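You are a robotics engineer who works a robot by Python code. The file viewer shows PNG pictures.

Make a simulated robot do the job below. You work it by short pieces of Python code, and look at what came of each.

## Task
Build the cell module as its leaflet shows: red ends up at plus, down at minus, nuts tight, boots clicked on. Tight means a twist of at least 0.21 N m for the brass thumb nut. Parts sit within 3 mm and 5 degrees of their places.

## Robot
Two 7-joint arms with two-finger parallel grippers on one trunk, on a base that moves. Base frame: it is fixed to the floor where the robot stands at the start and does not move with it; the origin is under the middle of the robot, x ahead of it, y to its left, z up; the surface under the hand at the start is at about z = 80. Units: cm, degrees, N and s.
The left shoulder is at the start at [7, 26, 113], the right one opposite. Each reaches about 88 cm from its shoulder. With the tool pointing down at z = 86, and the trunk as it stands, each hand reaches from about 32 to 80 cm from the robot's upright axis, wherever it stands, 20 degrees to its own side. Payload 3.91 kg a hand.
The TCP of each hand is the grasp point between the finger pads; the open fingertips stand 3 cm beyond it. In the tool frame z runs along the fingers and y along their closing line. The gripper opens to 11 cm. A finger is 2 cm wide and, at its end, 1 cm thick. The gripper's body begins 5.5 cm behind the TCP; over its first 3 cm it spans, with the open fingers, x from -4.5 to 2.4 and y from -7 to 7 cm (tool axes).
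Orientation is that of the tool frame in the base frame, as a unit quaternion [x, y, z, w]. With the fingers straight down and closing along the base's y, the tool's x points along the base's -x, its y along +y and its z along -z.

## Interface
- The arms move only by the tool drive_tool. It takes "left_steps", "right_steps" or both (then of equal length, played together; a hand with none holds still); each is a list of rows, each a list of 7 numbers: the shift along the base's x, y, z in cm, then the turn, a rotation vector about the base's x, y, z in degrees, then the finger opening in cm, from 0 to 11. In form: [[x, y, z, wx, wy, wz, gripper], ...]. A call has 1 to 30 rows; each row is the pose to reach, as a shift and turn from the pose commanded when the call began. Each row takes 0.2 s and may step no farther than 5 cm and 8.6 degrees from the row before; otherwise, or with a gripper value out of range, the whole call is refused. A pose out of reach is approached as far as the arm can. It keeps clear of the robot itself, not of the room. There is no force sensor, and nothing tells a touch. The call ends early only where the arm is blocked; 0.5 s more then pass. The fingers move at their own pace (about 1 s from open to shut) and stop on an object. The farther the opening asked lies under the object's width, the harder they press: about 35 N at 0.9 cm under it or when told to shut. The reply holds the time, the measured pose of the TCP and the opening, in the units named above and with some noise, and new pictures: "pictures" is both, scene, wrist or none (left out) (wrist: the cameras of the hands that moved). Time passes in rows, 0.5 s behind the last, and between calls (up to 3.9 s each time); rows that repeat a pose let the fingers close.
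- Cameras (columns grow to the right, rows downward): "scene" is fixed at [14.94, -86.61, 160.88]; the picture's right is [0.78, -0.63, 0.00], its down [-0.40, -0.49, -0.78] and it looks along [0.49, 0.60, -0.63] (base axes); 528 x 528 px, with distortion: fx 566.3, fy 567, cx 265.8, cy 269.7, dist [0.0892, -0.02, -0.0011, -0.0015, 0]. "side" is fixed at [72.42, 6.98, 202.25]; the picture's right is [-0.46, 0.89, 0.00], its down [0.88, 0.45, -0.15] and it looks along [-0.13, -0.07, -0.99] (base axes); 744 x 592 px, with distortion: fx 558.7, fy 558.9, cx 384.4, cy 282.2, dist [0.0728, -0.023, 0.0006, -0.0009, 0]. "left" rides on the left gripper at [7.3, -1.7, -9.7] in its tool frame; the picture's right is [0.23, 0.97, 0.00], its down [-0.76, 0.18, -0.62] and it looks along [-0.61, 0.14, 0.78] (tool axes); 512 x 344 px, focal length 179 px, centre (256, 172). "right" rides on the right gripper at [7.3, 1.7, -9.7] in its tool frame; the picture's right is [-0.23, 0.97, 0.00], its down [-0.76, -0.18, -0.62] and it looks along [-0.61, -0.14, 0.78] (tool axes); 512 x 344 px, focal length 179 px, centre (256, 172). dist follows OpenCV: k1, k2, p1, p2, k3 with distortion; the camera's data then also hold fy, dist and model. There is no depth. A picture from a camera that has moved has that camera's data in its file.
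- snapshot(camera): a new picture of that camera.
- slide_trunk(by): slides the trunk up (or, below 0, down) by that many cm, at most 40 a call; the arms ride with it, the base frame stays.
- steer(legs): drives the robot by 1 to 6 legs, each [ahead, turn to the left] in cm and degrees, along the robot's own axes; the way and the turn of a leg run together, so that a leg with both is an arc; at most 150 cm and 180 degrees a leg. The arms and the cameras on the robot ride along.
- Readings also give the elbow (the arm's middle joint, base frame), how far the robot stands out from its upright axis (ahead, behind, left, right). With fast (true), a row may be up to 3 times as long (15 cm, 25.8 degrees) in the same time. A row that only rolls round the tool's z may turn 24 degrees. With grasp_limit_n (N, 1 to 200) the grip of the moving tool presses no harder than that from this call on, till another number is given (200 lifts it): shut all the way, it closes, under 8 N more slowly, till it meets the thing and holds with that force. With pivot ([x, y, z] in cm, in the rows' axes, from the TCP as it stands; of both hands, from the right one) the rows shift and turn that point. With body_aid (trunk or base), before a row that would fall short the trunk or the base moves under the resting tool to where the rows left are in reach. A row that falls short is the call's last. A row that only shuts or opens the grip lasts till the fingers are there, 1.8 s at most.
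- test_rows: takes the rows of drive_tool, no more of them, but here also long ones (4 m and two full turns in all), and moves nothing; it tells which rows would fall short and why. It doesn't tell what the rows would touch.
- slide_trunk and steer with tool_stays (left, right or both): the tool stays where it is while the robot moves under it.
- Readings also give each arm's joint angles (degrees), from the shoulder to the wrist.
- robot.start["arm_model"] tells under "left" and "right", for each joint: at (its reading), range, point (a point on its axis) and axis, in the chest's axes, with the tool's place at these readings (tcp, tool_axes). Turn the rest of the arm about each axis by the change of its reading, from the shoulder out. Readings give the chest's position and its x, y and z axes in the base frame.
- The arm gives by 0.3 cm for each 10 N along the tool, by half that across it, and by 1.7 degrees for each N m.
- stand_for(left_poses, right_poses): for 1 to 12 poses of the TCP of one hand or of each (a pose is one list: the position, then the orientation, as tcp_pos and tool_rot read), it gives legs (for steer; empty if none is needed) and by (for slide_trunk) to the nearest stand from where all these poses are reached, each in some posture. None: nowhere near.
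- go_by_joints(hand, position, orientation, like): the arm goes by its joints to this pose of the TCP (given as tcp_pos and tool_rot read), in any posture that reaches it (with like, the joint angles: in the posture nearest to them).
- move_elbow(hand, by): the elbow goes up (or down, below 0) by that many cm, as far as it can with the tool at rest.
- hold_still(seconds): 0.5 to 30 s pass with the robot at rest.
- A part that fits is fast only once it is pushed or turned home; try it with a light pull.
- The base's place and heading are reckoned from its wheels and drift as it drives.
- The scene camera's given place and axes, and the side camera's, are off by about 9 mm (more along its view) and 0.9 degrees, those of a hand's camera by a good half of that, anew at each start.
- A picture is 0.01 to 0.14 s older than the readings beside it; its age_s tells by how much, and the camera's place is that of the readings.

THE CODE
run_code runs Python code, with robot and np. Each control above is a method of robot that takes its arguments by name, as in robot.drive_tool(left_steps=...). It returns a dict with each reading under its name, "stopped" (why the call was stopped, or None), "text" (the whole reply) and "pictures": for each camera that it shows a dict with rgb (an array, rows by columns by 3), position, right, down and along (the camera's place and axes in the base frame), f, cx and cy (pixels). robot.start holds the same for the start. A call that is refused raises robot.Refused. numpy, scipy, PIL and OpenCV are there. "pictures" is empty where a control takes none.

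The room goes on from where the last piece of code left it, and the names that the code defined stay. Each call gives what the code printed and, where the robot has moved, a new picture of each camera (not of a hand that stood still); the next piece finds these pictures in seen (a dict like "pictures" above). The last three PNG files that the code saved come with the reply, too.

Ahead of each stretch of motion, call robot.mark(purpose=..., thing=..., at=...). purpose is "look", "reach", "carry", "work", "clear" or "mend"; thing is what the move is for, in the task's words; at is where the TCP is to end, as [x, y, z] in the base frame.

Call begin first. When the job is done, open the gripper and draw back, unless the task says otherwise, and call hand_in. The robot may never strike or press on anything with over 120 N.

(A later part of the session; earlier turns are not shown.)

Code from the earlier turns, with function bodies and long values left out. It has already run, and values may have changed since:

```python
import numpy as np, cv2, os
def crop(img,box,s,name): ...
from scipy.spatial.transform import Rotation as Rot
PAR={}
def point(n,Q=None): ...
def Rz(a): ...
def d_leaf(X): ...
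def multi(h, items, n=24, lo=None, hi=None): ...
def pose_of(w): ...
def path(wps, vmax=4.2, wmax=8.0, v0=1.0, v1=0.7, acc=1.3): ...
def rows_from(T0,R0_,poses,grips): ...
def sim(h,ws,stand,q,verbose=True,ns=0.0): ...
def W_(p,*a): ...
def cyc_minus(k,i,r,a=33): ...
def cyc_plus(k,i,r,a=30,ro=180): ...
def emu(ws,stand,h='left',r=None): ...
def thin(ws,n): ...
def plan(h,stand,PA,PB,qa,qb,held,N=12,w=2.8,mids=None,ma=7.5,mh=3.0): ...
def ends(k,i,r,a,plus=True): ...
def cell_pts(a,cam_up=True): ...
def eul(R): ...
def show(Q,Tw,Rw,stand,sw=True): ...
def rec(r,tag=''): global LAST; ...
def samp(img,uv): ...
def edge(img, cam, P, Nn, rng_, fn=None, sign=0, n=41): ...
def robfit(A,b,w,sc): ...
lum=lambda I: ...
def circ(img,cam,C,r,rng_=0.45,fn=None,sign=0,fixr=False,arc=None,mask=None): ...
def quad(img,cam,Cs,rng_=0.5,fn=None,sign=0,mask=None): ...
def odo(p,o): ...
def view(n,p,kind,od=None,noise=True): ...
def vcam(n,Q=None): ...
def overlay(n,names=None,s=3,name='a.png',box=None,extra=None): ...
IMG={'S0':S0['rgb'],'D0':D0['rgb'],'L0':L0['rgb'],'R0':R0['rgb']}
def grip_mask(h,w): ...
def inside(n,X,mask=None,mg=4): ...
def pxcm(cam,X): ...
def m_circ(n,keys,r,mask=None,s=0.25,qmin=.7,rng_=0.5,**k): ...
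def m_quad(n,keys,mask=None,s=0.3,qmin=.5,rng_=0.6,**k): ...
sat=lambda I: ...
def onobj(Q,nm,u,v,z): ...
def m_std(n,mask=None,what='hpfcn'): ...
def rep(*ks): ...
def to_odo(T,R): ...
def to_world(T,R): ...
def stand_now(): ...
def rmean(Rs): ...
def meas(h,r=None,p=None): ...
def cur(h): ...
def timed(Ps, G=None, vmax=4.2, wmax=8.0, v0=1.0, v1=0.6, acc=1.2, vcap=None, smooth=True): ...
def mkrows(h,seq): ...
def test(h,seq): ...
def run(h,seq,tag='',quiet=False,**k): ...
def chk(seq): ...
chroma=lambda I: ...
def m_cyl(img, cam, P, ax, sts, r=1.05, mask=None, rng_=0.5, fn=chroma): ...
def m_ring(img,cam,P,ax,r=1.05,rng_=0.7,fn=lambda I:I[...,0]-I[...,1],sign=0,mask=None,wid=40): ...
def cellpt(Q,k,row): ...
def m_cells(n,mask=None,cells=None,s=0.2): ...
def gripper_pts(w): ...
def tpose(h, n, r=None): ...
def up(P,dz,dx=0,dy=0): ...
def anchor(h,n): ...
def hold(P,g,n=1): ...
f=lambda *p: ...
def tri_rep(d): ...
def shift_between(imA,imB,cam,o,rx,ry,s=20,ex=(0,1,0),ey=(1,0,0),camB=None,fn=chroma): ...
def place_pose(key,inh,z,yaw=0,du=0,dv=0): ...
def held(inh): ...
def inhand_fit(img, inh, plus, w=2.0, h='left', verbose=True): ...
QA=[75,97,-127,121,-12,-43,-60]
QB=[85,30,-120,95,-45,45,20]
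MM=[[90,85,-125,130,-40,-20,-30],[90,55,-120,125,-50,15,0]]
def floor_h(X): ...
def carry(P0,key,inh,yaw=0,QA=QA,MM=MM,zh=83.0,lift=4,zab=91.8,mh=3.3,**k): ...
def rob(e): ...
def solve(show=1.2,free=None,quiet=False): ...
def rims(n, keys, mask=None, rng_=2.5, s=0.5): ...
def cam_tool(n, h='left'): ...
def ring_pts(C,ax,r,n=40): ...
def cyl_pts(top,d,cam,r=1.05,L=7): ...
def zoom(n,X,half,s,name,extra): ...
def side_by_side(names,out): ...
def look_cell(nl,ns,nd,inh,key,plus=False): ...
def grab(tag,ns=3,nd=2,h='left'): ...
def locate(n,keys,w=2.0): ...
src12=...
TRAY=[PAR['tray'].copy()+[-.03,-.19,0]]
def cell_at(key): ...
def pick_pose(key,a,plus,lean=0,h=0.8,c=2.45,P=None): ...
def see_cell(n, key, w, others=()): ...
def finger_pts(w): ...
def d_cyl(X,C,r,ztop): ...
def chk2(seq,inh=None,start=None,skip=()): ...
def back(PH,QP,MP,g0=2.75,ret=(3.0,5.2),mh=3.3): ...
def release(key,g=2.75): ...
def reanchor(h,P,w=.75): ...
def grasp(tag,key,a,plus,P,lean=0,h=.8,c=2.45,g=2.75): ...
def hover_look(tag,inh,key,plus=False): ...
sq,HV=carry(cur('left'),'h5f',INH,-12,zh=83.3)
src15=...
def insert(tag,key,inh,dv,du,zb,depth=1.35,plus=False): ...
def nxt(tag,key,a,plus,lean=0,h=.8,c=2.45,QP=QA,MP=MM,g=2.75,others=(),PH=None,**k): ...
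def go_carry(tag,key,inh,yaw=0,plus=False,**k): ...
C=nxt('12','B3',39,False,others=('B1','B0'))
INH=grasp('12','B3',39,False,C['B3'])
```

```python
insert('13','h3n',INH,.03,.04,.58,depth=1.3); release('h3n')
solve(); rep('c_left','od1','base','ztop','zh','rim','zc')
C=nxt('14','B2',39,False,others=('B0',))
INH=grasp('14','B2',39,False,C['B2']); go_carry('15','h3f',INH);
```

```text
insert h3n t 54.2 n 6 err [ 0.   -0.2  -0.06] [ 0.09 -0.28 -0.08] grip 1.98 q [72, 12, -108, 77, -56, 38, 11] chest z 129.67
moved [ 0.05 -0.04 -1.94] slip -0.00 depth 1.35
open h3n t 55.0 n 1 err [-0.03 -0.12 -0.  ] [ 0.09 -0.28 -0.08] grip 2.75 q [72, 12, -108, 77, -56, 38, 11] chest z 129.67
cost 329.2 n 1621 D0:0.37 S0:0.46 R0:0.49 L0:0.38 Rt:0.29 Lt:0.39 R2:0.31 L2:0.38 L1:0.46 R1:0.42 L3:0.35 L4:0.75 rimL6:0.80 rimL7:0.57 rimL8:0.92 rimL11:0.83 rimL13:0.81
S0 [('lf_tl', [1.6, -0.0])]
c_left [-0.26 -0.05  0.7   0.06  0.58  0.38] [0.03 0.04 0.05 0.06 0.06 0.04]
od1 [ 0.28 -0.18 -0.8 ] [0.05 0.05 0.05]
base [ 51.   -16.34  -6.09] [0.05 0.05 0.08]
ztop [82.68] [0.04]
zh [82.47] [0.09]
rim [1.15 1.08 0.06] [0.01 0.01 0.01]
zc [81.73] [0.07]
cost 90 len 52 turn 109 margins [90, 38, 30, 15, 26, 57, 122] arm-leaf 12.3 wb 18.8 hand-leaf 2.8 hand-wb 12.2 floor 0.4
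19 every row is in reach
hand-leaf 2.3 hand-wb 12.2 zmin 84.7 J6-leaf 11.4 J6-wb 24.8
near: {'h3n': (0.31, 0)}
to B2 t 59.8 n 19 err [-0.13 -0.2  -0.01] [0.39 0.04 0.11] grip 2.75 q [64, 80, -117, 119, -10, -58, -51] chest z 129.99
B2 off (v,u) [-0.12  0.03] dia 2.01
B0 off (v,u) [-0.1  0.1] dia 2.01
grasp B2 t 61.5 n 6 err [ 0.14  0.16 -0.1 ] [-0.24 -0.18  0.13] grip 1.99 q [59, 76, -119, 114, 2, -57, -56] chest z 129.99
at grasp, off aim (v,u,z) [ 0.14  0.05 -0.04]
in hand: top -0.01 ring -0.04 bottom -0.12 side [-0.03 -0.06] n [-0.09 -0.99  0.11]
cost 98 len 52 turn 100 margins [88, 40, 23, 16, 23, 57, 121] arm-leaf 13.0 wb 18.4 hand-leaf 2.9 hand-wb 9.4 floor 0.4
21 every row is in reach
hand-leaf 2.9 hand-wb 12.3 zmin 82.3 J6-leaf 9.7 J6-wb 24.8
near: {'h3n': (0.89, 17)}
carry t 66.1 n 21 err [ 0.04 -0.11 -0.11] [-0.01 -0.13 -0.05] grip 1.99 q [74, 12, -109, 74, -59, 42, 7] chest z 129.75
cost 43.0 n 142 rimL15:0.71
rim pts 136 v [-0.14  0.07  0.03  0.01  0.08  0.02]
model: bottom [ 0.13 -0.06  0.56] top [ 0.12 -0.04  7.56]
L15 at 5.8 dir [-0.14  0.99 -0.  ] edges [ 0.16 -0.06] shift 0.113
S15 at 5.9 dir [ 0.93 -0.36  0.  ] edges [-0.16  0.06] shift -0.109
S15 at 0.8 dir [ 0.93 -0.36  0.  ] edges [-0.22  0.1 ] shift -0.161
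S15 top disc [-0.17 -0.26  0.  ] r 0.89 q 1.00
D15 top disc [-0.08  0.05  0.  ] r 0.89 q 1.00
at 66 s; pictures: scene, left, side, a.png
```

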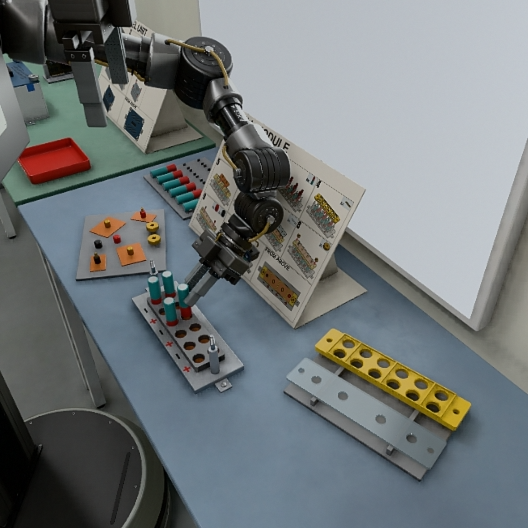

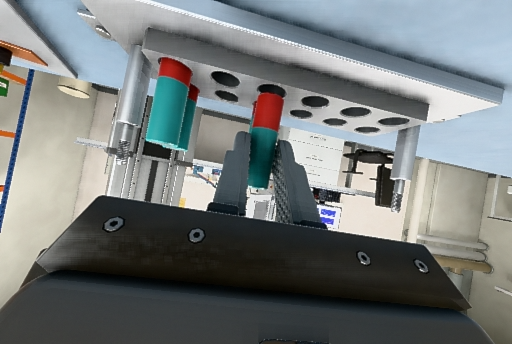

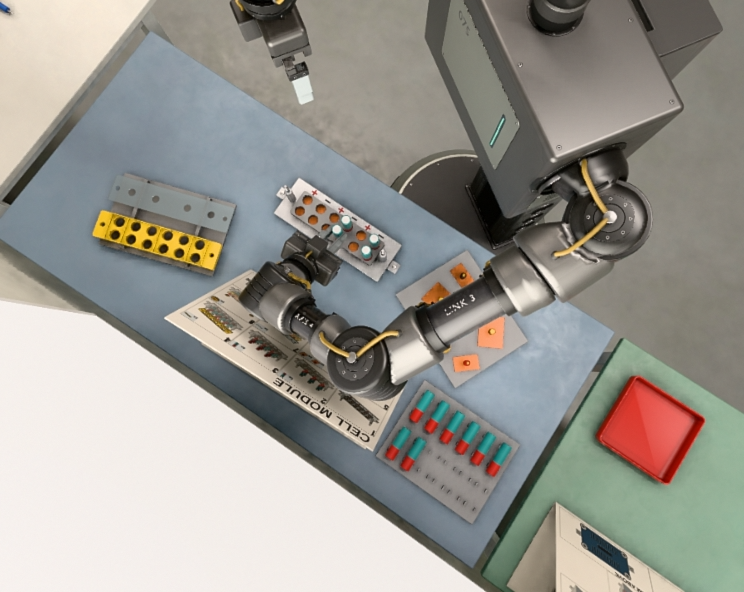

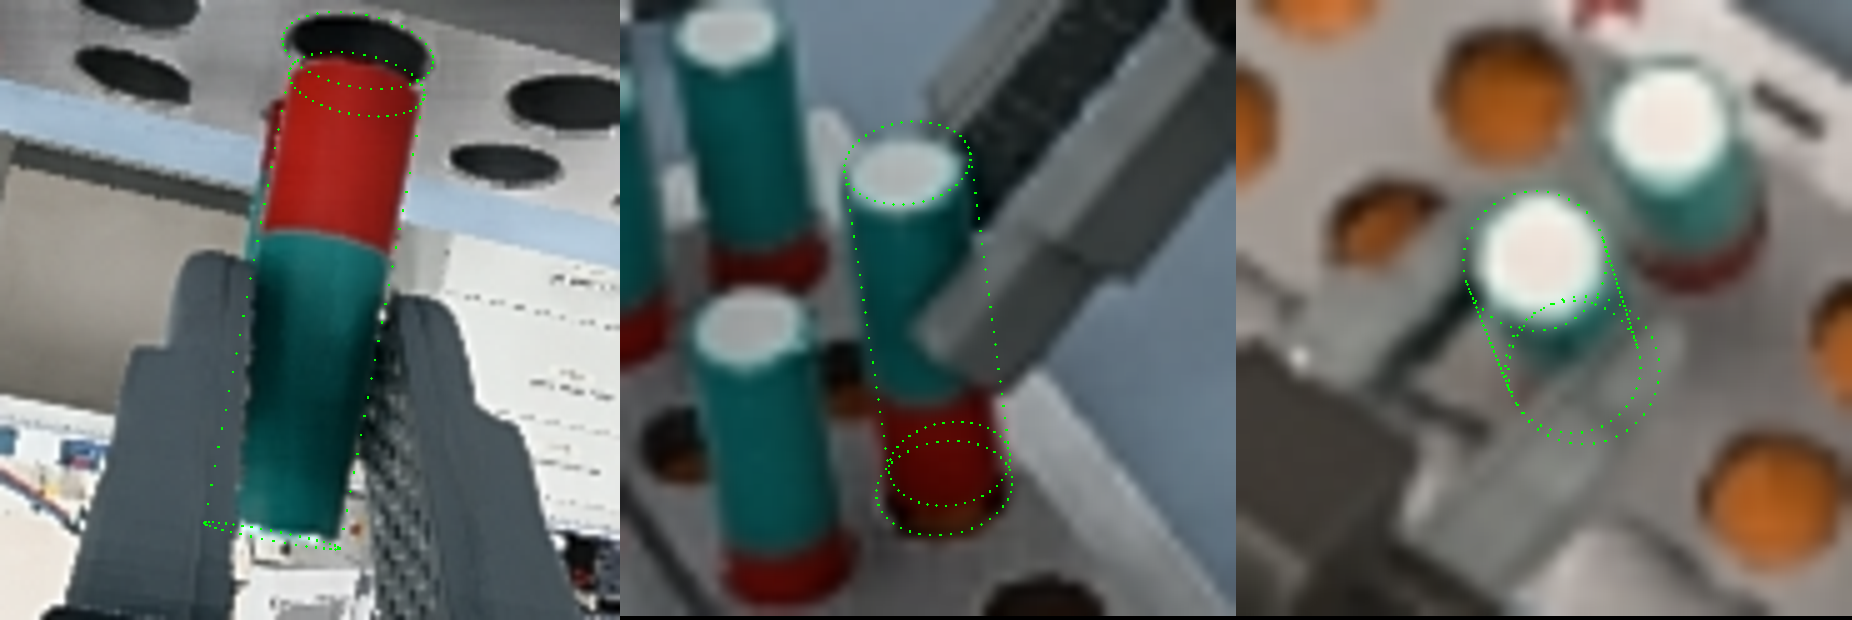

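```python
ZC=81.85
insert('15','h3f',INH,-.02,.04,.56,depth=1.3); release('h3f')
C=nxt('16','B1',39,False)
INH=grasp('16','B1',39,False,C['B1']); go_carry('17','h1n',INH);
```

```text
insert h3f t 67.7 n 6 err [ 0.12  0.03 -0.16] [-0.11 -0.12  0.  ] grip 1.99 q [73, 11, -110, 70, -58, 42, 6] chest z 129.75
moved [-0.03  0.1  -2.  ] slip -0.00 depth 1.44
open h3f t 68.2 n 1 err [ 0.12  0.02 -0.16] [-0.11 -0.12  0.  ] grip 2.75 q [73, 11, -110, 70, -58, 42, 6] chest z 129.75
cost 95 len 50 turn 99 margins [85, 37, 22, 15, 29, 53, 136] arm-leaf 9.7 wb 18.5 hand-leaf 2.9 hand-wb 12.2 floor 0.4
19 every row is in reach
hand-leaf 2.3 hand-wb 12.2 zmin 84.6 J6-leaf 8.8 J6-wb 22.1
near: {'h3f': (0.29, 0)}
to B1 t 72.4 n 19 err [ 0.12  0.03 -0.  ] [-0.13 -0.08  0.17] grip 2.75 q [69, 74, -118, 120, -22, -62, -39] chest z 129.53
Traceback (most recent call last):
  File "code52", line 4, in <module>
    INH=grasp('16','B1',39,False,C['B1']); go_carry('17','h1n',INH);
                                 ~^^^^^^
KeyError: 'B1'
at 72 s; pictures: scene, left, side
```

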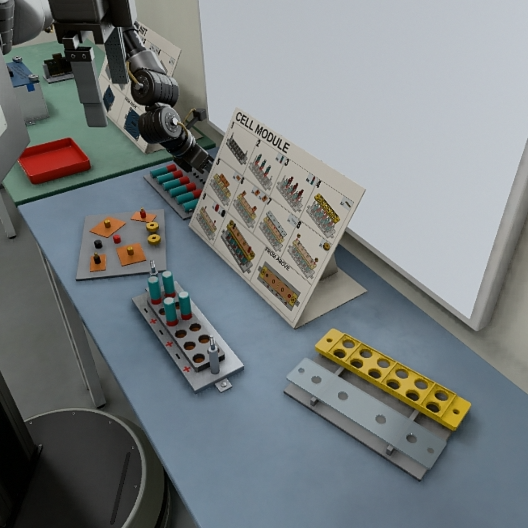

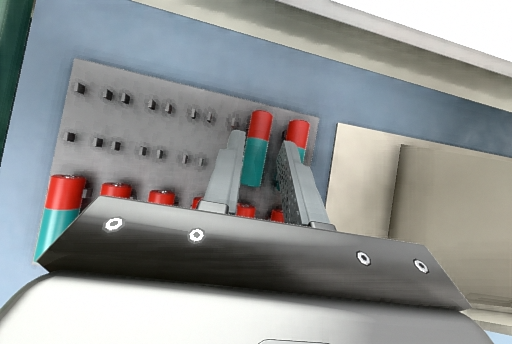

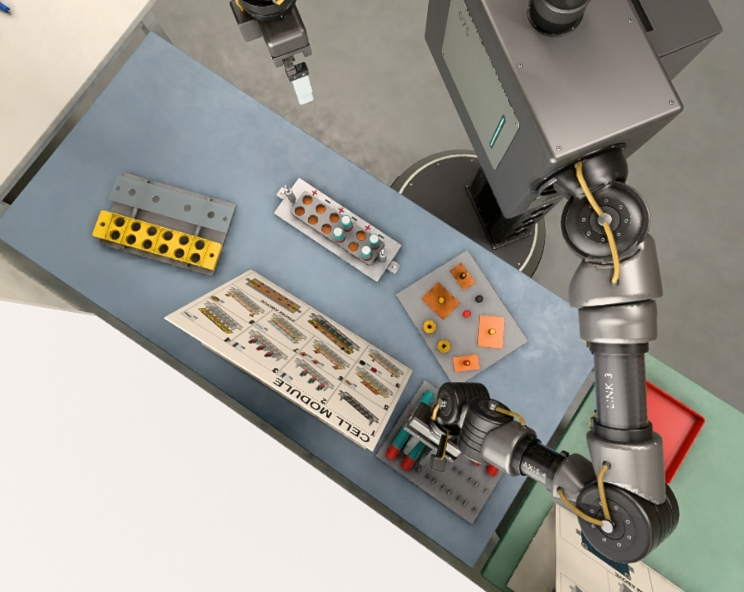

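```python
exec(src12[src12.index('def see_cell'):].replace("mk=grip_mask('left',w)","mk=grip_mask('left',w+.6)"))
C=see_cell('L16','B1',2.75)
INH=grasp('16','B1',39,False,C['B1']); go_carry('17','h1n',INH);
```

```text
B1 off (v,u) [-0.01  0.08] dia 2.01
grasp B1 t 74.0 n 6 err [-0.01 -0.04  0.05] [-0.19 -0.18 -0.33] grip 1.98 q [64, 72, -121, 115, -7, -61, -48] chest z 129.53
at grasp, off aim (v,u,z) [-0.08 -0.08  0.09]
in hand: top 0.04 ring 0.01 bottom -0.06 side [-0.   -0.07] n [-0.09 -0.99  0.11]
cost 123 len 58 turn 111 margins [88, 28, 41, 15, 24, 53, 132] arm-leaf 11.1 wb 18.9 hand-leaf 2.8 hand-wb 9.2 floor 0.4
23 every row is in reach
hand-leaf 2.9 hand-wb 12.2 zmin 82.2 J6-leaf 12.5 J6-wb 24.9
near: {}
carry t 79.1 n 23 err [0.02 0.09 0.06] [-0.17 -0.27  0.16] grip 1.98 q [75, 0, -112, 61, -56, 47, 10] chest z 129.57
cost 66.4 n 115 rimL17:1.06
rim pts 109 v [-0.09 -0.02  0.01 -0.04  0.05  0.11]
model: bottom [0.11 0.08 0.62] top [0.1  0.1  7.62]
L17 at 5.8 dir [-0.14  0.99 -0.  ] edges [-0.02 -0.05] shift 0.013
S17 at 5.9 dir [ 0.93 -0.36  0.  ] edges [-0.05  0.01] shift -0.028
S17 at 0.8 dir [ 0.93 -0.36  0.  ] edges [-0.16 -0.14] shift -0.010
S17 top disc [-0.12 -0.25  0.  ] r 0.91 q 0.94
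D17 top disc [0.04 0.05 0.  ] r 0.88 q 1.00
at 79 s; pictures: scene, left, side, a.png
```

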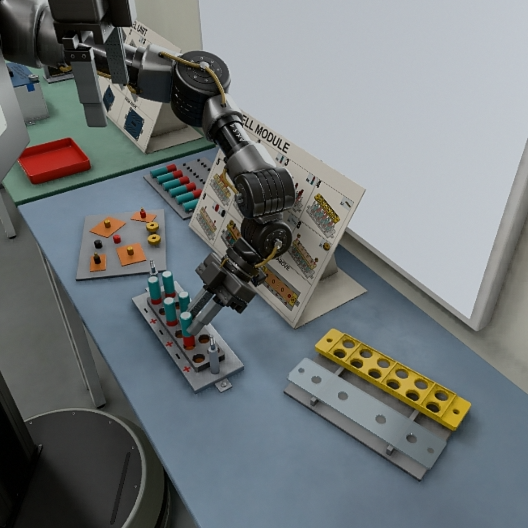

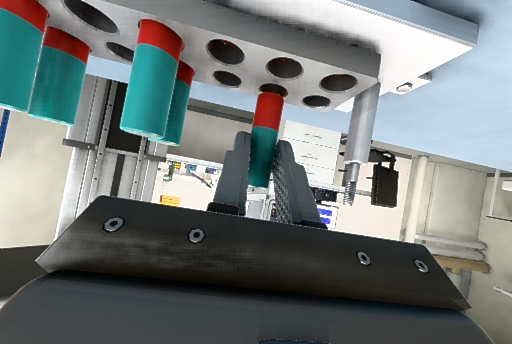

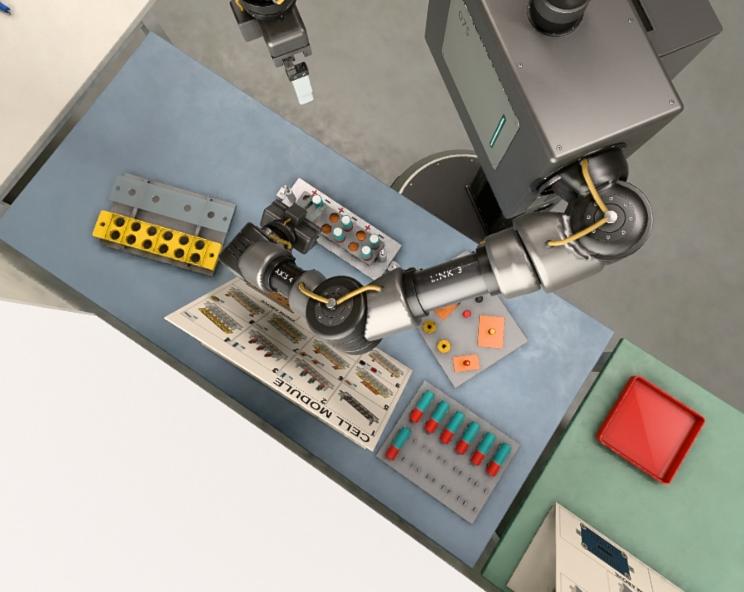

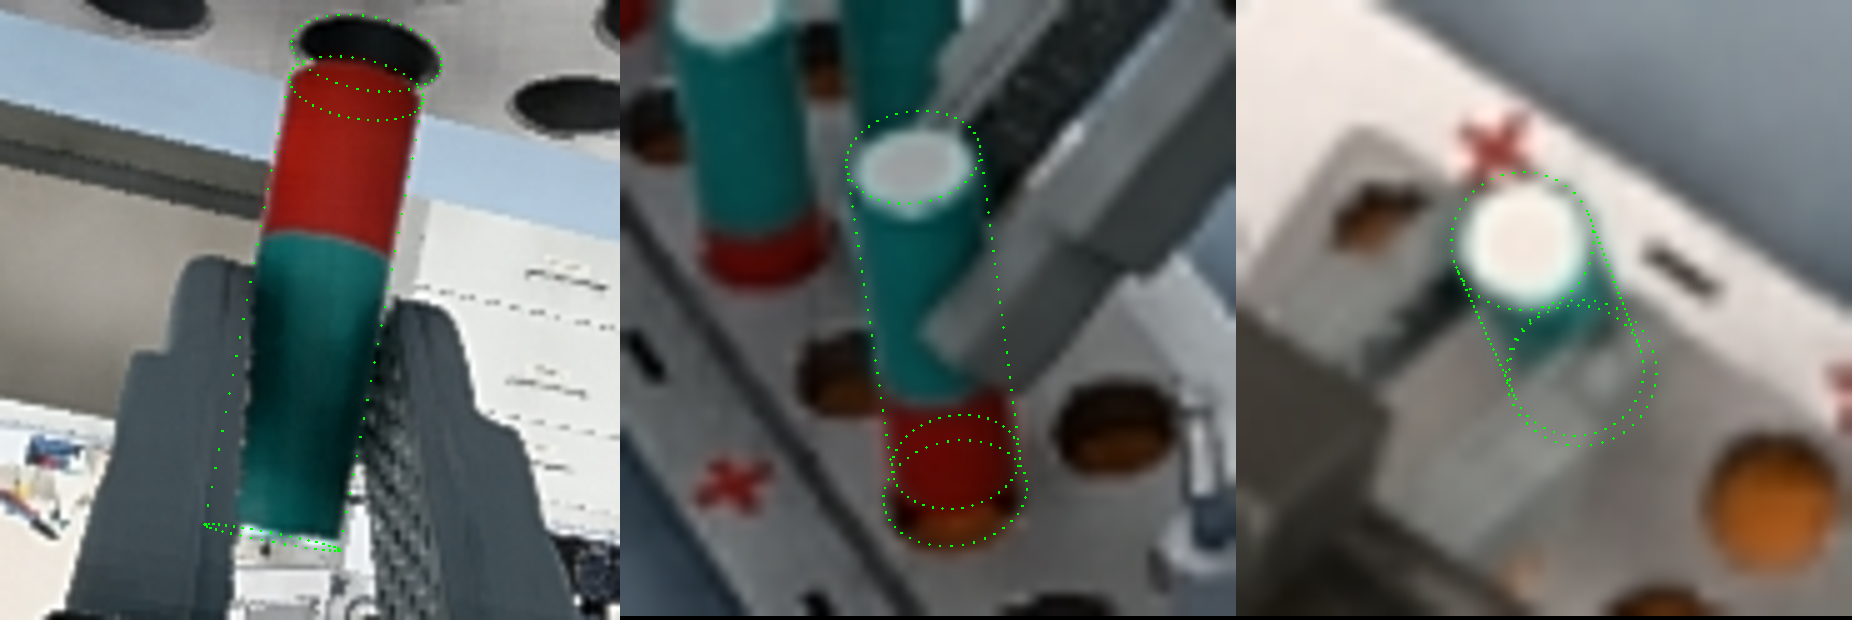

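```python
insert('17','h1n',INH,-.08,-.10,.62,depth=1.3); release('h1n')
LF=np.array([point('lf_bl'),point('lf_br'),point('lf_tl')]); Mt=Rz(TRAY[0][2])
print((LF-cell_at('B0'))@Mt)
dense=np.array([(x,y,z) for x in (-2.4,-1.2,0,1.2,2.4) for y in (-5.6,5.6) for z in np.arange(-5.5,-11.5,-.5)]+[(4.2*np.cos(a),4.2*np.sin(a),z) for a in np.arange(0,6.28,.4) for z in np.arange(-11,-23,-1)])
for le in (0,6,8,10,12):
    PK,inh=pick_pose('B0',39,False,le,h=.6); X=PK[0]+dense@PK[1].T; F=PK[0]+finger_pts(2.75)@PK[1].T
    print(le,'leaf %.2f'%d_leaf(X).min(),'finger low %.2f'%(F[:,2].min()-ZC))
crop(IMG['L16'],(280,100,440,260),6,'a.png')
for n in ('D0','L3','L1'):
    pass
overlay('D0',['lf_bl','lf_tl'],8,'b.png',(355,355,455,460),extra=[np.linspace(LF[0],LF[2],40)])
```

```text
insert h1n t 80.5 n 6 err [ 0.05  0.06 -0.04] [-0.17 -0.27  0.16] grip 1.98 q [74, -2, -114, 57, -55, 49, 9] chest z 129.56
moved [-0.15 -0.18 -2.02] slip -0.00 depth 1.40
open h1n t 81.7 n 1 err [ 0.05  0.04 -0.05] [-0.12 -0.27  0.01] grip 2.79 q [74, -2, -114, 57, -55, 49, 9] chest z 129.57
[[-14.99  -5.62  -1.48]
 [-13.43 -47.48  -1.38]
 [  0.16  -5.13  24.4 ]]
0 leaf 0.05 finger low -0.60
6 leaf 0.62 finger low -0.84
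8 leaf 0.84 finger low -0.92
10 leaf 1.09 finger low -1.00
12 leaf 1.35 finger low -1.08
at 82 s; pictures: scene, left, side, a.png, b.png
```

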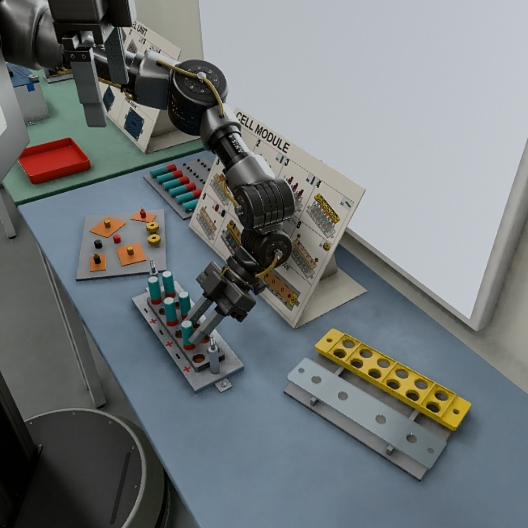

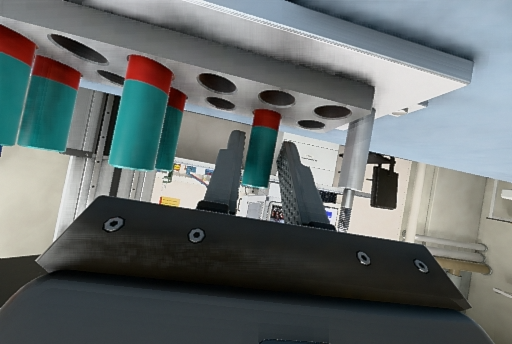

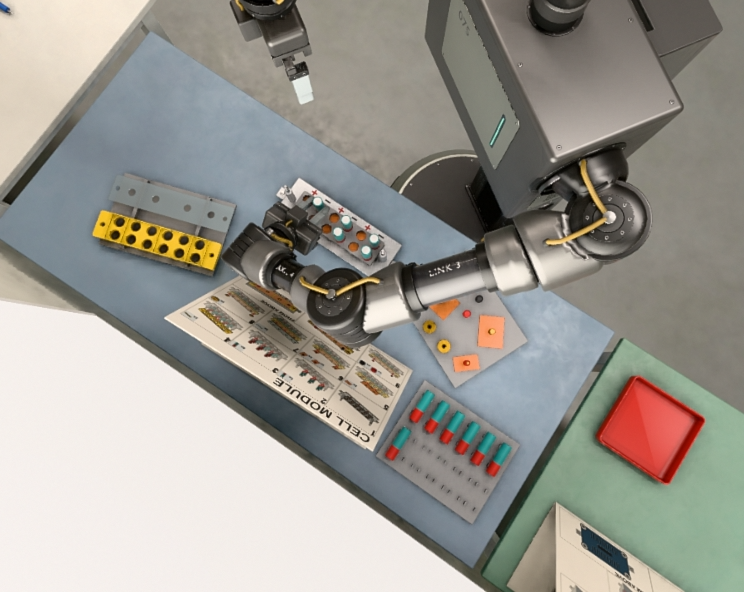

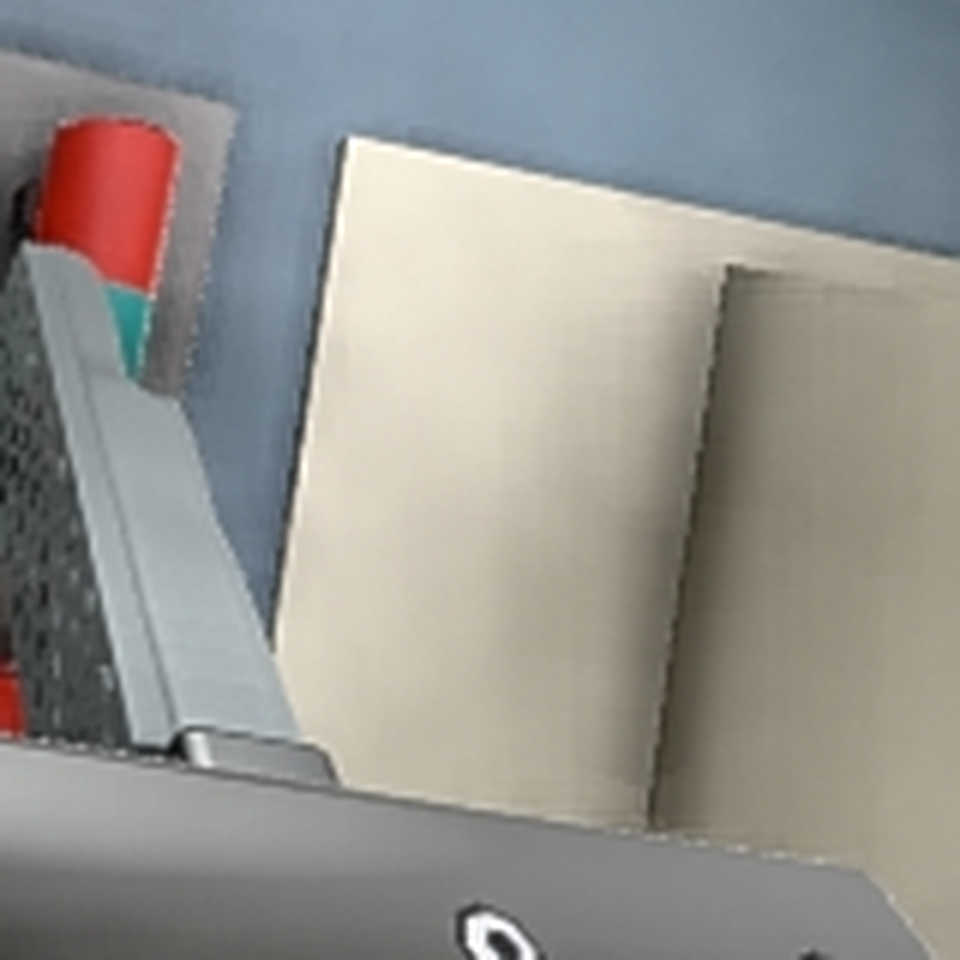

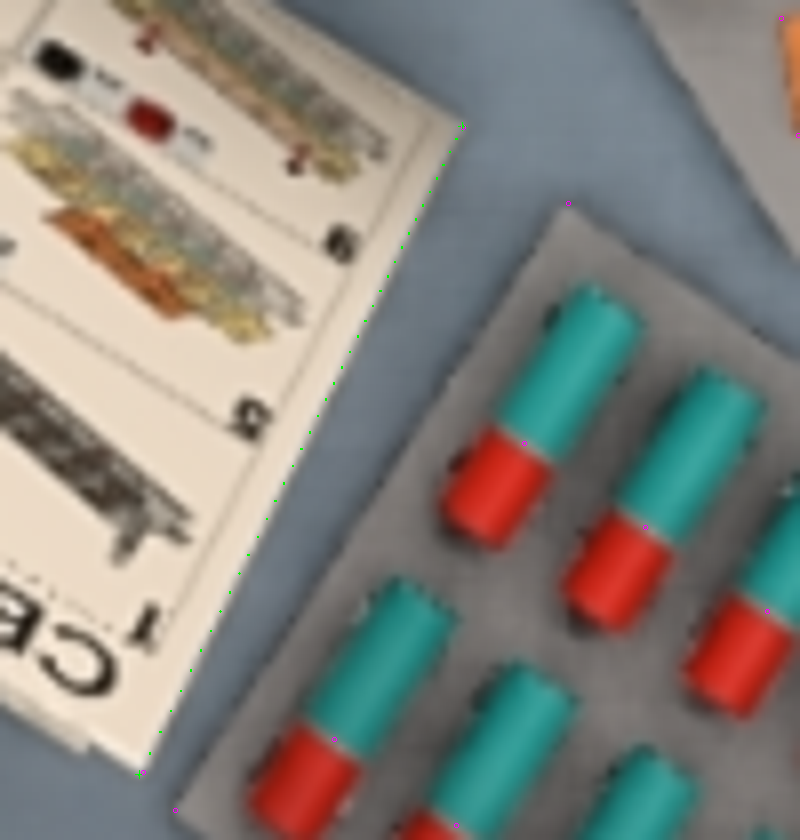

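```python
_gp=gripper_pts
SIDE=np.array([(x,y,z) for x in (-2.4,0,2.4) for y in (-5.6,5.6) for z in (-6.7,-9.5)]+[(4*np.cos(a),4*np.sin(a),z) for a in np.arange(0,6.28,1.05) for z in (-14,-18)])
def gripper_pts(w): return np.r_[_gp(w),SIDE]
def back(PH,QP,MP,g0=2.75,ret=(3.0,5.2),mh=3.3,pre=None):
    P0=cur('left'); b=-P0[1][:,2].copy(); b[2]=0; b/=np.linalg.norm(b); dv=b*ret[0]+[0,0,ret[1]]
    P1=(P0[0]+dv*.5,P0[1]); P2=(P0[0]+dv,P0[1]); PE=up(PH,.8) if pre is None else (PH[0]+pre,PH[1])
    Q,Tw,Rw=plan('left',stand_now(),up(P2,1.8),PE,QB,QP,np.zeros((0,3)),N=14,mids=MP[::-1],ma=8.5,mh=mh)
    Ps=[P0,P1,P2]+list(zip(Tw,Rw))[1:-1]+([PH] if pre is None else [PE,PH])
    return timed(Ps,[g0]*len(Ps),v0=.8,v1=.6,vcap=[1,2,2.6]+[4.2]*12+([1] if pre is None else [2,1]))
def chk3(seq):
    o=[]
    for i in range(len(seq)-1):
        for t in (.33,.66,1):
            T=seq[i][0]*(1-t)+seq[i+1][0]*t; R=Rot.from_rotvec(Rot.from_matrix(seq[i+1][1]@seq[i][1].T).as_rotvec()*t).as_matrix()@seq[i][1]
            o.append(d_leaf(T+np.r_[dense,gripper_pts(3)]@R.T).min())
    print('leaf by row',np.round(np.array(o).reshape(-1,3).min(1),1))
LE=9; PK,inh=pick_pose('B0',39,False,LE,h=.55); PH=(PK[0]+3.6*(Mt@[0,np.sin(np.radians(LE)),np.cos(np.radians(LE))]),PK[1])
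sq=back(PH,[61,78,-108,123,-21,-54,-38],[[70,80,-110,125,-35,-10,-15],[80,45,-112,105,-44,35,5]],pre=Mt@[-1.5,1.8,1.0]); print(len(sq),test('left',sq)); chk(sq); chk2(sq,start=(*cur('left'),2.75)); chk3(sq)
```

```text
cost 123 len 56 turn 121 margins [85, 25, 25, 15, 43, 57, 120] arm-leaf 10.5 wb 18.9 hand-leaf 2.8 hand-wb 13.7 floor 0.4
23 every row is in reach
hand-leaf 1.3 hand-wb 12.2 zmin 84.5 J6-leaf 10.5 J6-wb 23.7
near: {'h1n': (0.23, 1)}
leaf by row [5.1 5.1 5.2 5.1 4.5 4.1 3.7 3.4 3.1 2.8 2.7 3.5 5.4 4.8 2.7 2.1 2.6 3.9 3.7 3.3 2.1 1.3]
at 82 s; pictures: scene, side
```

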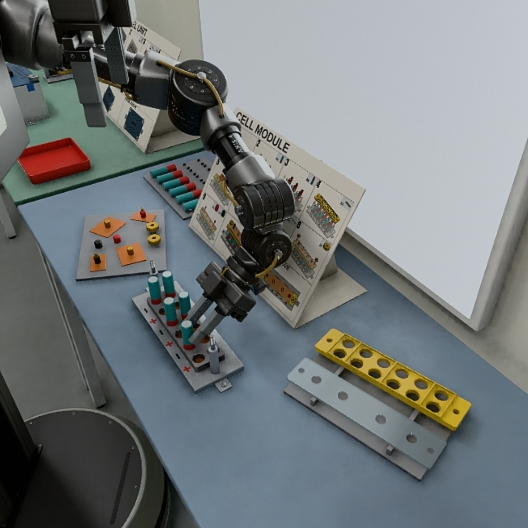

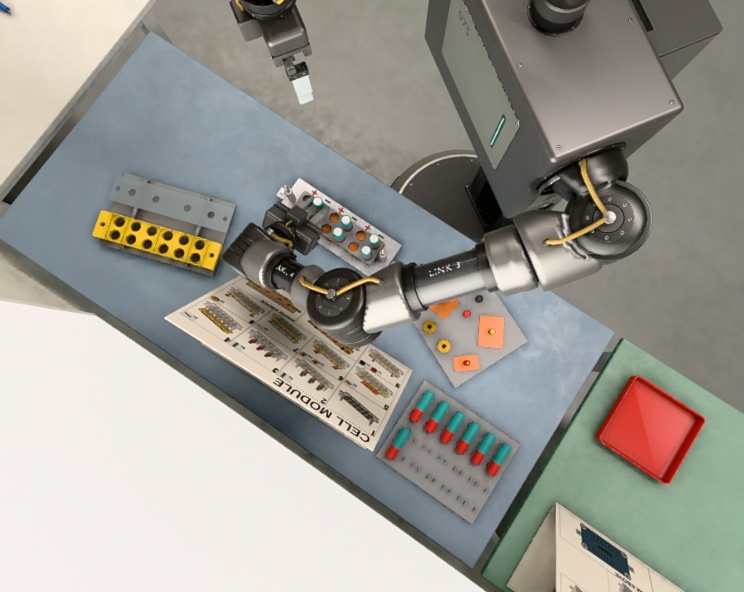

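```python
robot.mark(purpose='reach',thing='cell',at=[float(x) for x in PH[0]])
run('left',sq,'to B0'); grab('18',2,2); C=see_cell('L18','B0',2.75)
def leaf_moved(n):
    a=(LF[1]-LF[0]); a/=np.linalg.norm(a); b=LF[2]-LF[0]; b/=np.linalg.norm(b); ref='S0' if n[0]=='S' else 'D0'
    d,ang,cc=shift_between(IMG[ref],IMG[n],vcam(ref),LF[0],(24,41),(2,26),s=8,ex=a,ey=b,fn=lum); print('leaflet moved',d,'%.2f'%ang,'%.2f'%cc)
leaf_moved('D18'); leaf_moved('S18')
crop(IMG['D18'],(355,355,475,470),8,'a.png')
```

```text
to B0 t 86.7 n 23 err [ 0.03  0.02 -0.04] [-0.03 -0.27 -0.17] grip 2.79 q [57, 76, -108, 120, -5, -58, -50] chest z 129.92
B0 off (v,u) [-0.08  0.05] dia 2.03
leaflet moved [0. 0. 0.] -0.01 1.00
leaflet moved [ 0. -0.  0.] -0.00 1.00
at 87 s; pictures: scene, left, side, a.png
```

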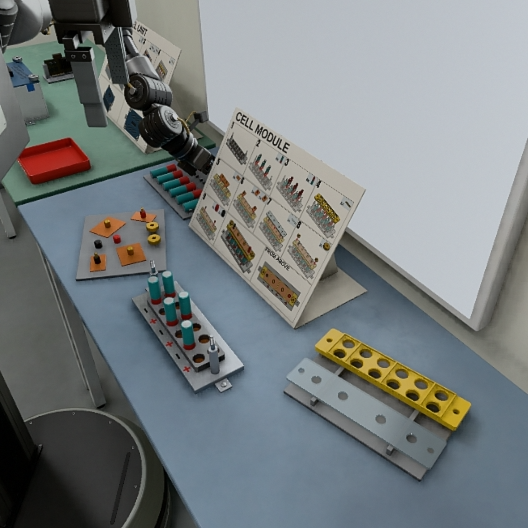

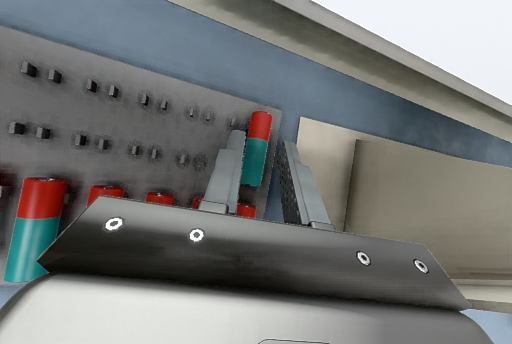

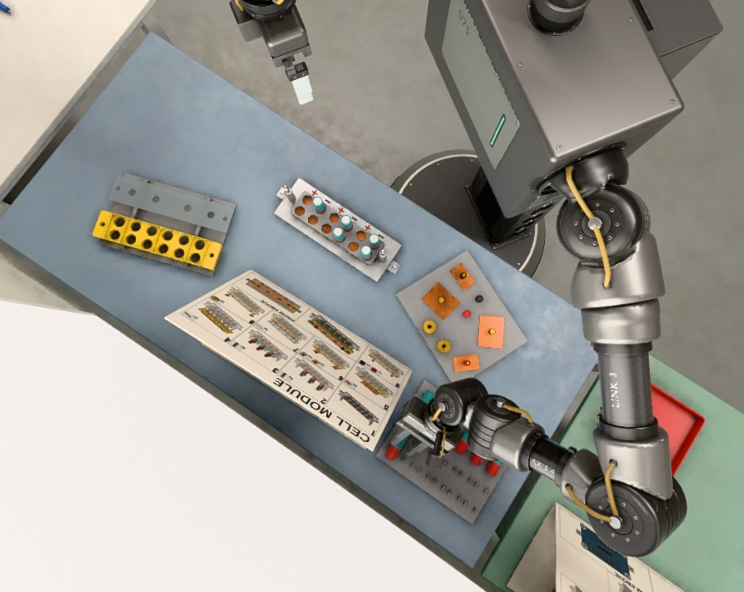

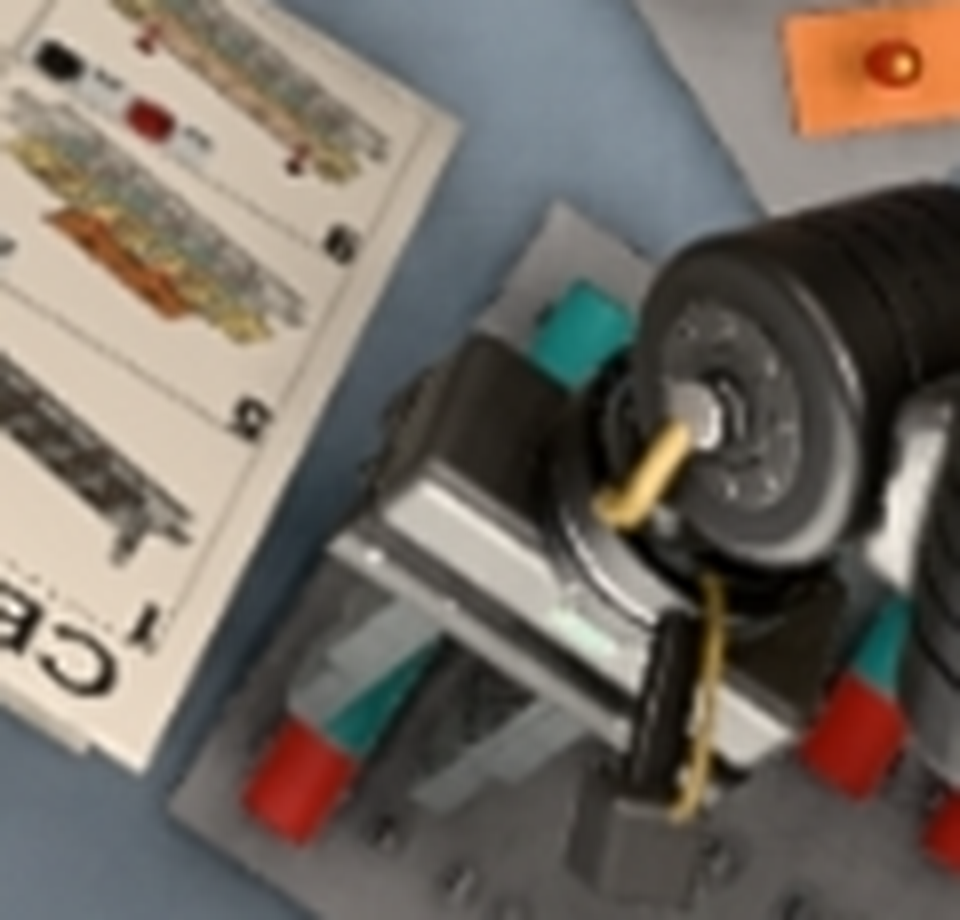

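```python
INH=grasp('18','B0',39,False,C['B0'],lean=LE,h=.55)
def carry(P0,key,inh,yaw=0,QA=QA,MM=MM,zh=83.3,lift=4,zab=91.8,mh=3.3,out=None,vmax=4.2,**k):
    AB=place_pose(key,inh,zab,yaw,**k); HV=place_pose(key,inh,zh,yaw,**k)
    if out is None: pre=[P0,up(P0,1.8)]; PA=up(P0,lift); vc=[1,1.6]
    else: pre=[P0]+[(P0[0]+o,P0[1]) for o in out]; PA=pre[-1]; vc=[1,1.6,2.4]
    Q,Tw,Rw=plan('left',stand_now(),PA,AB,QA,QB,held(inh),N=14,mids=MM,ma=8.5,mh=mh)
    Ps=pre+list(zip(Tw,Rw))[1:-1]+[up(AB,-1.5),up(HV,3),HV]
    return timed(Ps,np.zeros(len(Ps)),v1=.5,vcap=vc+[vmax]*12+[2,2.2,1]),HV
kw=dict(QA=[61,78,-108,123,-21,-54,-38],MM=[[70,80,-110,125,-35,-10,-15],[80,45,-112,105,-44,35,5]],out=[Mt@[0,.3,2],Mt@[-1.2,2.2,4.4]],mh=3.8)
sq,HV=carry(cur('left'),'h1f',INH,0,**kw); print(len(sq),test('left',sq)); chk(sq); chk2(sq,INH); chk3(sq)
print([round(float(d_leaf(T+held(INH)@R.T).min()-1.05),1) for T,R,g in sq])
```

```text
grasp B0 t 88.7 n 6 err [0.08 0.15 0.01] [-0.14 -0.34  0.16] grip 1.96 q [56, 71, -112, 115, 3, -57, -53] chest z 129.9
at grasp, off aim (v,u,z) [-0.02  0.06  0.06]
in hand: top 0.08 ring 0.04 bottom -0.04 side [-0.02 -0.08] n [-0.08 -0.99  0.1 ]
cost 138 len 57 turn 126 margins [79, 27, 22, 16, 52, 57, 120] arm-leaf 10.3 wb 18.5 hand-leaf 3.2 hand-wb 10.5 floor 0.4
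27 every row is in reach
hand-leaf 1.0 hand-wb 12.3 zmin 82.3 J6-leaf 9.7 J6-wb 22.8
near: {'h1n': (0.89, 22)}
leaf by row [1.1 1.7 2.8 3.8 4.5 4.3 3.6 3.5 3.3 3.8 5.3 7.3 5.2 3.1 3.2 3.5 3.9 4.4 5.1 5.7 6.4 6.7 5.8 4.7 3.8 3.2]
[8.6, 8.2, 8.2, 7.7, 6.9, 6.0, 5.6, 5.0, 4.0, 2.6, 1.7, 3.4, 5.8, 8.2, 10.6, 12.7, 14.5, 15.8, 16.8, 17.6, 18.2, 18.3, 18.1, 17.2, 16.4, 15.8, 15.6]
at 89 s; pictures: scene, left, side
```

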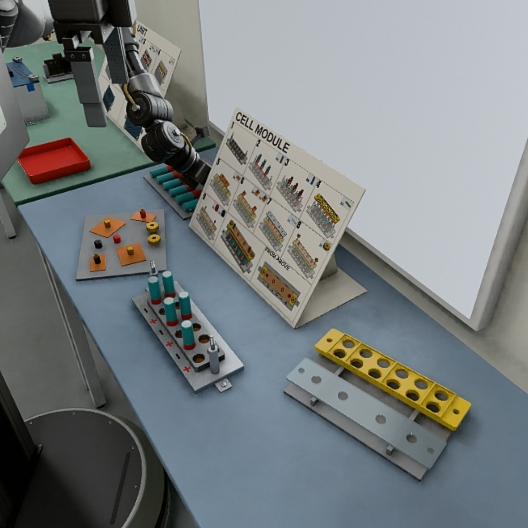

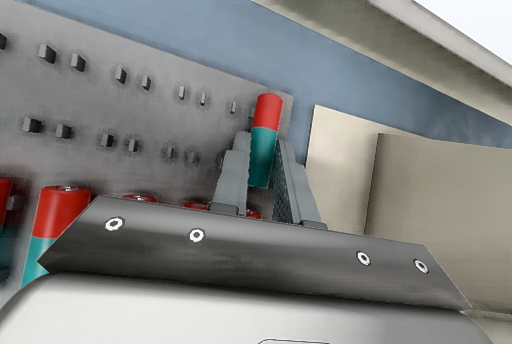

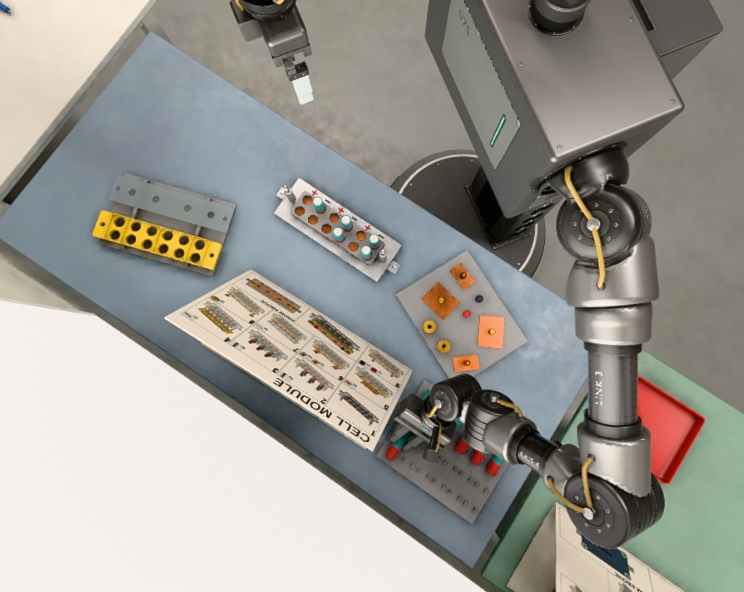

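```python
def held(inh):
    e=inh[0]+7*inh[1]; return np.array([inh[0]+inh[1]*s for s in (0,2.3,4.6,7)]+[e-inh[1]*s+[0,y,0] for s in (0,3) for y in (-1.6,1.6)])
sq,HV=carry(cur('left'),'h1f',INH,0,**kw); t=test('left',sq); print(len(sq),t); chk2(sq,INH); chk3(sq)
dd=[d_leaf((a[0]*(1-t_)+b[0]*t_)+held(INH)[:4]@a[1].T).min()-1.05 for a,b in zip(sq[:-1],sq[1:]) for t_ in (0,.5)]; print(min(dd))
assert 'every' in t and min(dd)>2
robot.mark(purpose='carry',thing='cell',at=[float(x) for x in HV[0]])
run('left',sq,'carry'); hover_look('19',INH,'h1f');
```

```text
cost 143 len 58 turn 145 margins [79, 27, 21, 16, 54, 57, 119] arm-leaf 8.8 wb 18.7 hand-leaf 3.2 hand-wb 10.5 floor 0.4
28 every row is in reach
near: {'h1n': (0.89, 23)}
leaf by row [1.1 1.7 2.9 3.9 4.7 4.1 3.7 3.8 3.8 4.6 6.  7.9 8.1 5.9 3.5 3.4 3.7 3.6 3.6 4.1 5.1 6.3 6.7 5.8 4.7 3.8 3.2]
2.391089578112693
carry t 94.8 n 28 err [-0.14  0.3  -0.06] [-0.18 -0.38  0.16] grip 1.96 q [78, -1, -120, 57, -49, 55, 12] chest z 129.79
cost 36.6 n 107 rimL19:0.80
rim pts 101 v [-0.07 -0.02 -0.04 -0.06  0.08 -0.04]
model: bottom [-0.    0.2   0.66] top [-0.02  0.21  7.66]
L19 at 5.8 dir [-0.13  0.99 -0.  ] edges [-0.04 -0.05] shift 0.007
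S19 at 5.9 dir [ 0.92 -0.39  0.  ] edges [-0.11  0.02] shift -0.064
S19 at 0.8 dir [ 0.92 -0.39  0.  ] edges [-0.23  0.08] shift -0.156
S19 top disc [-0.15 -0.26  0.  ] r 0.88 q 1.00
D19 top disc [-0.02  0.08  0.  ] r 0.88 q 1.00
at 95 s; pictures: scene, left, side, a.png
```

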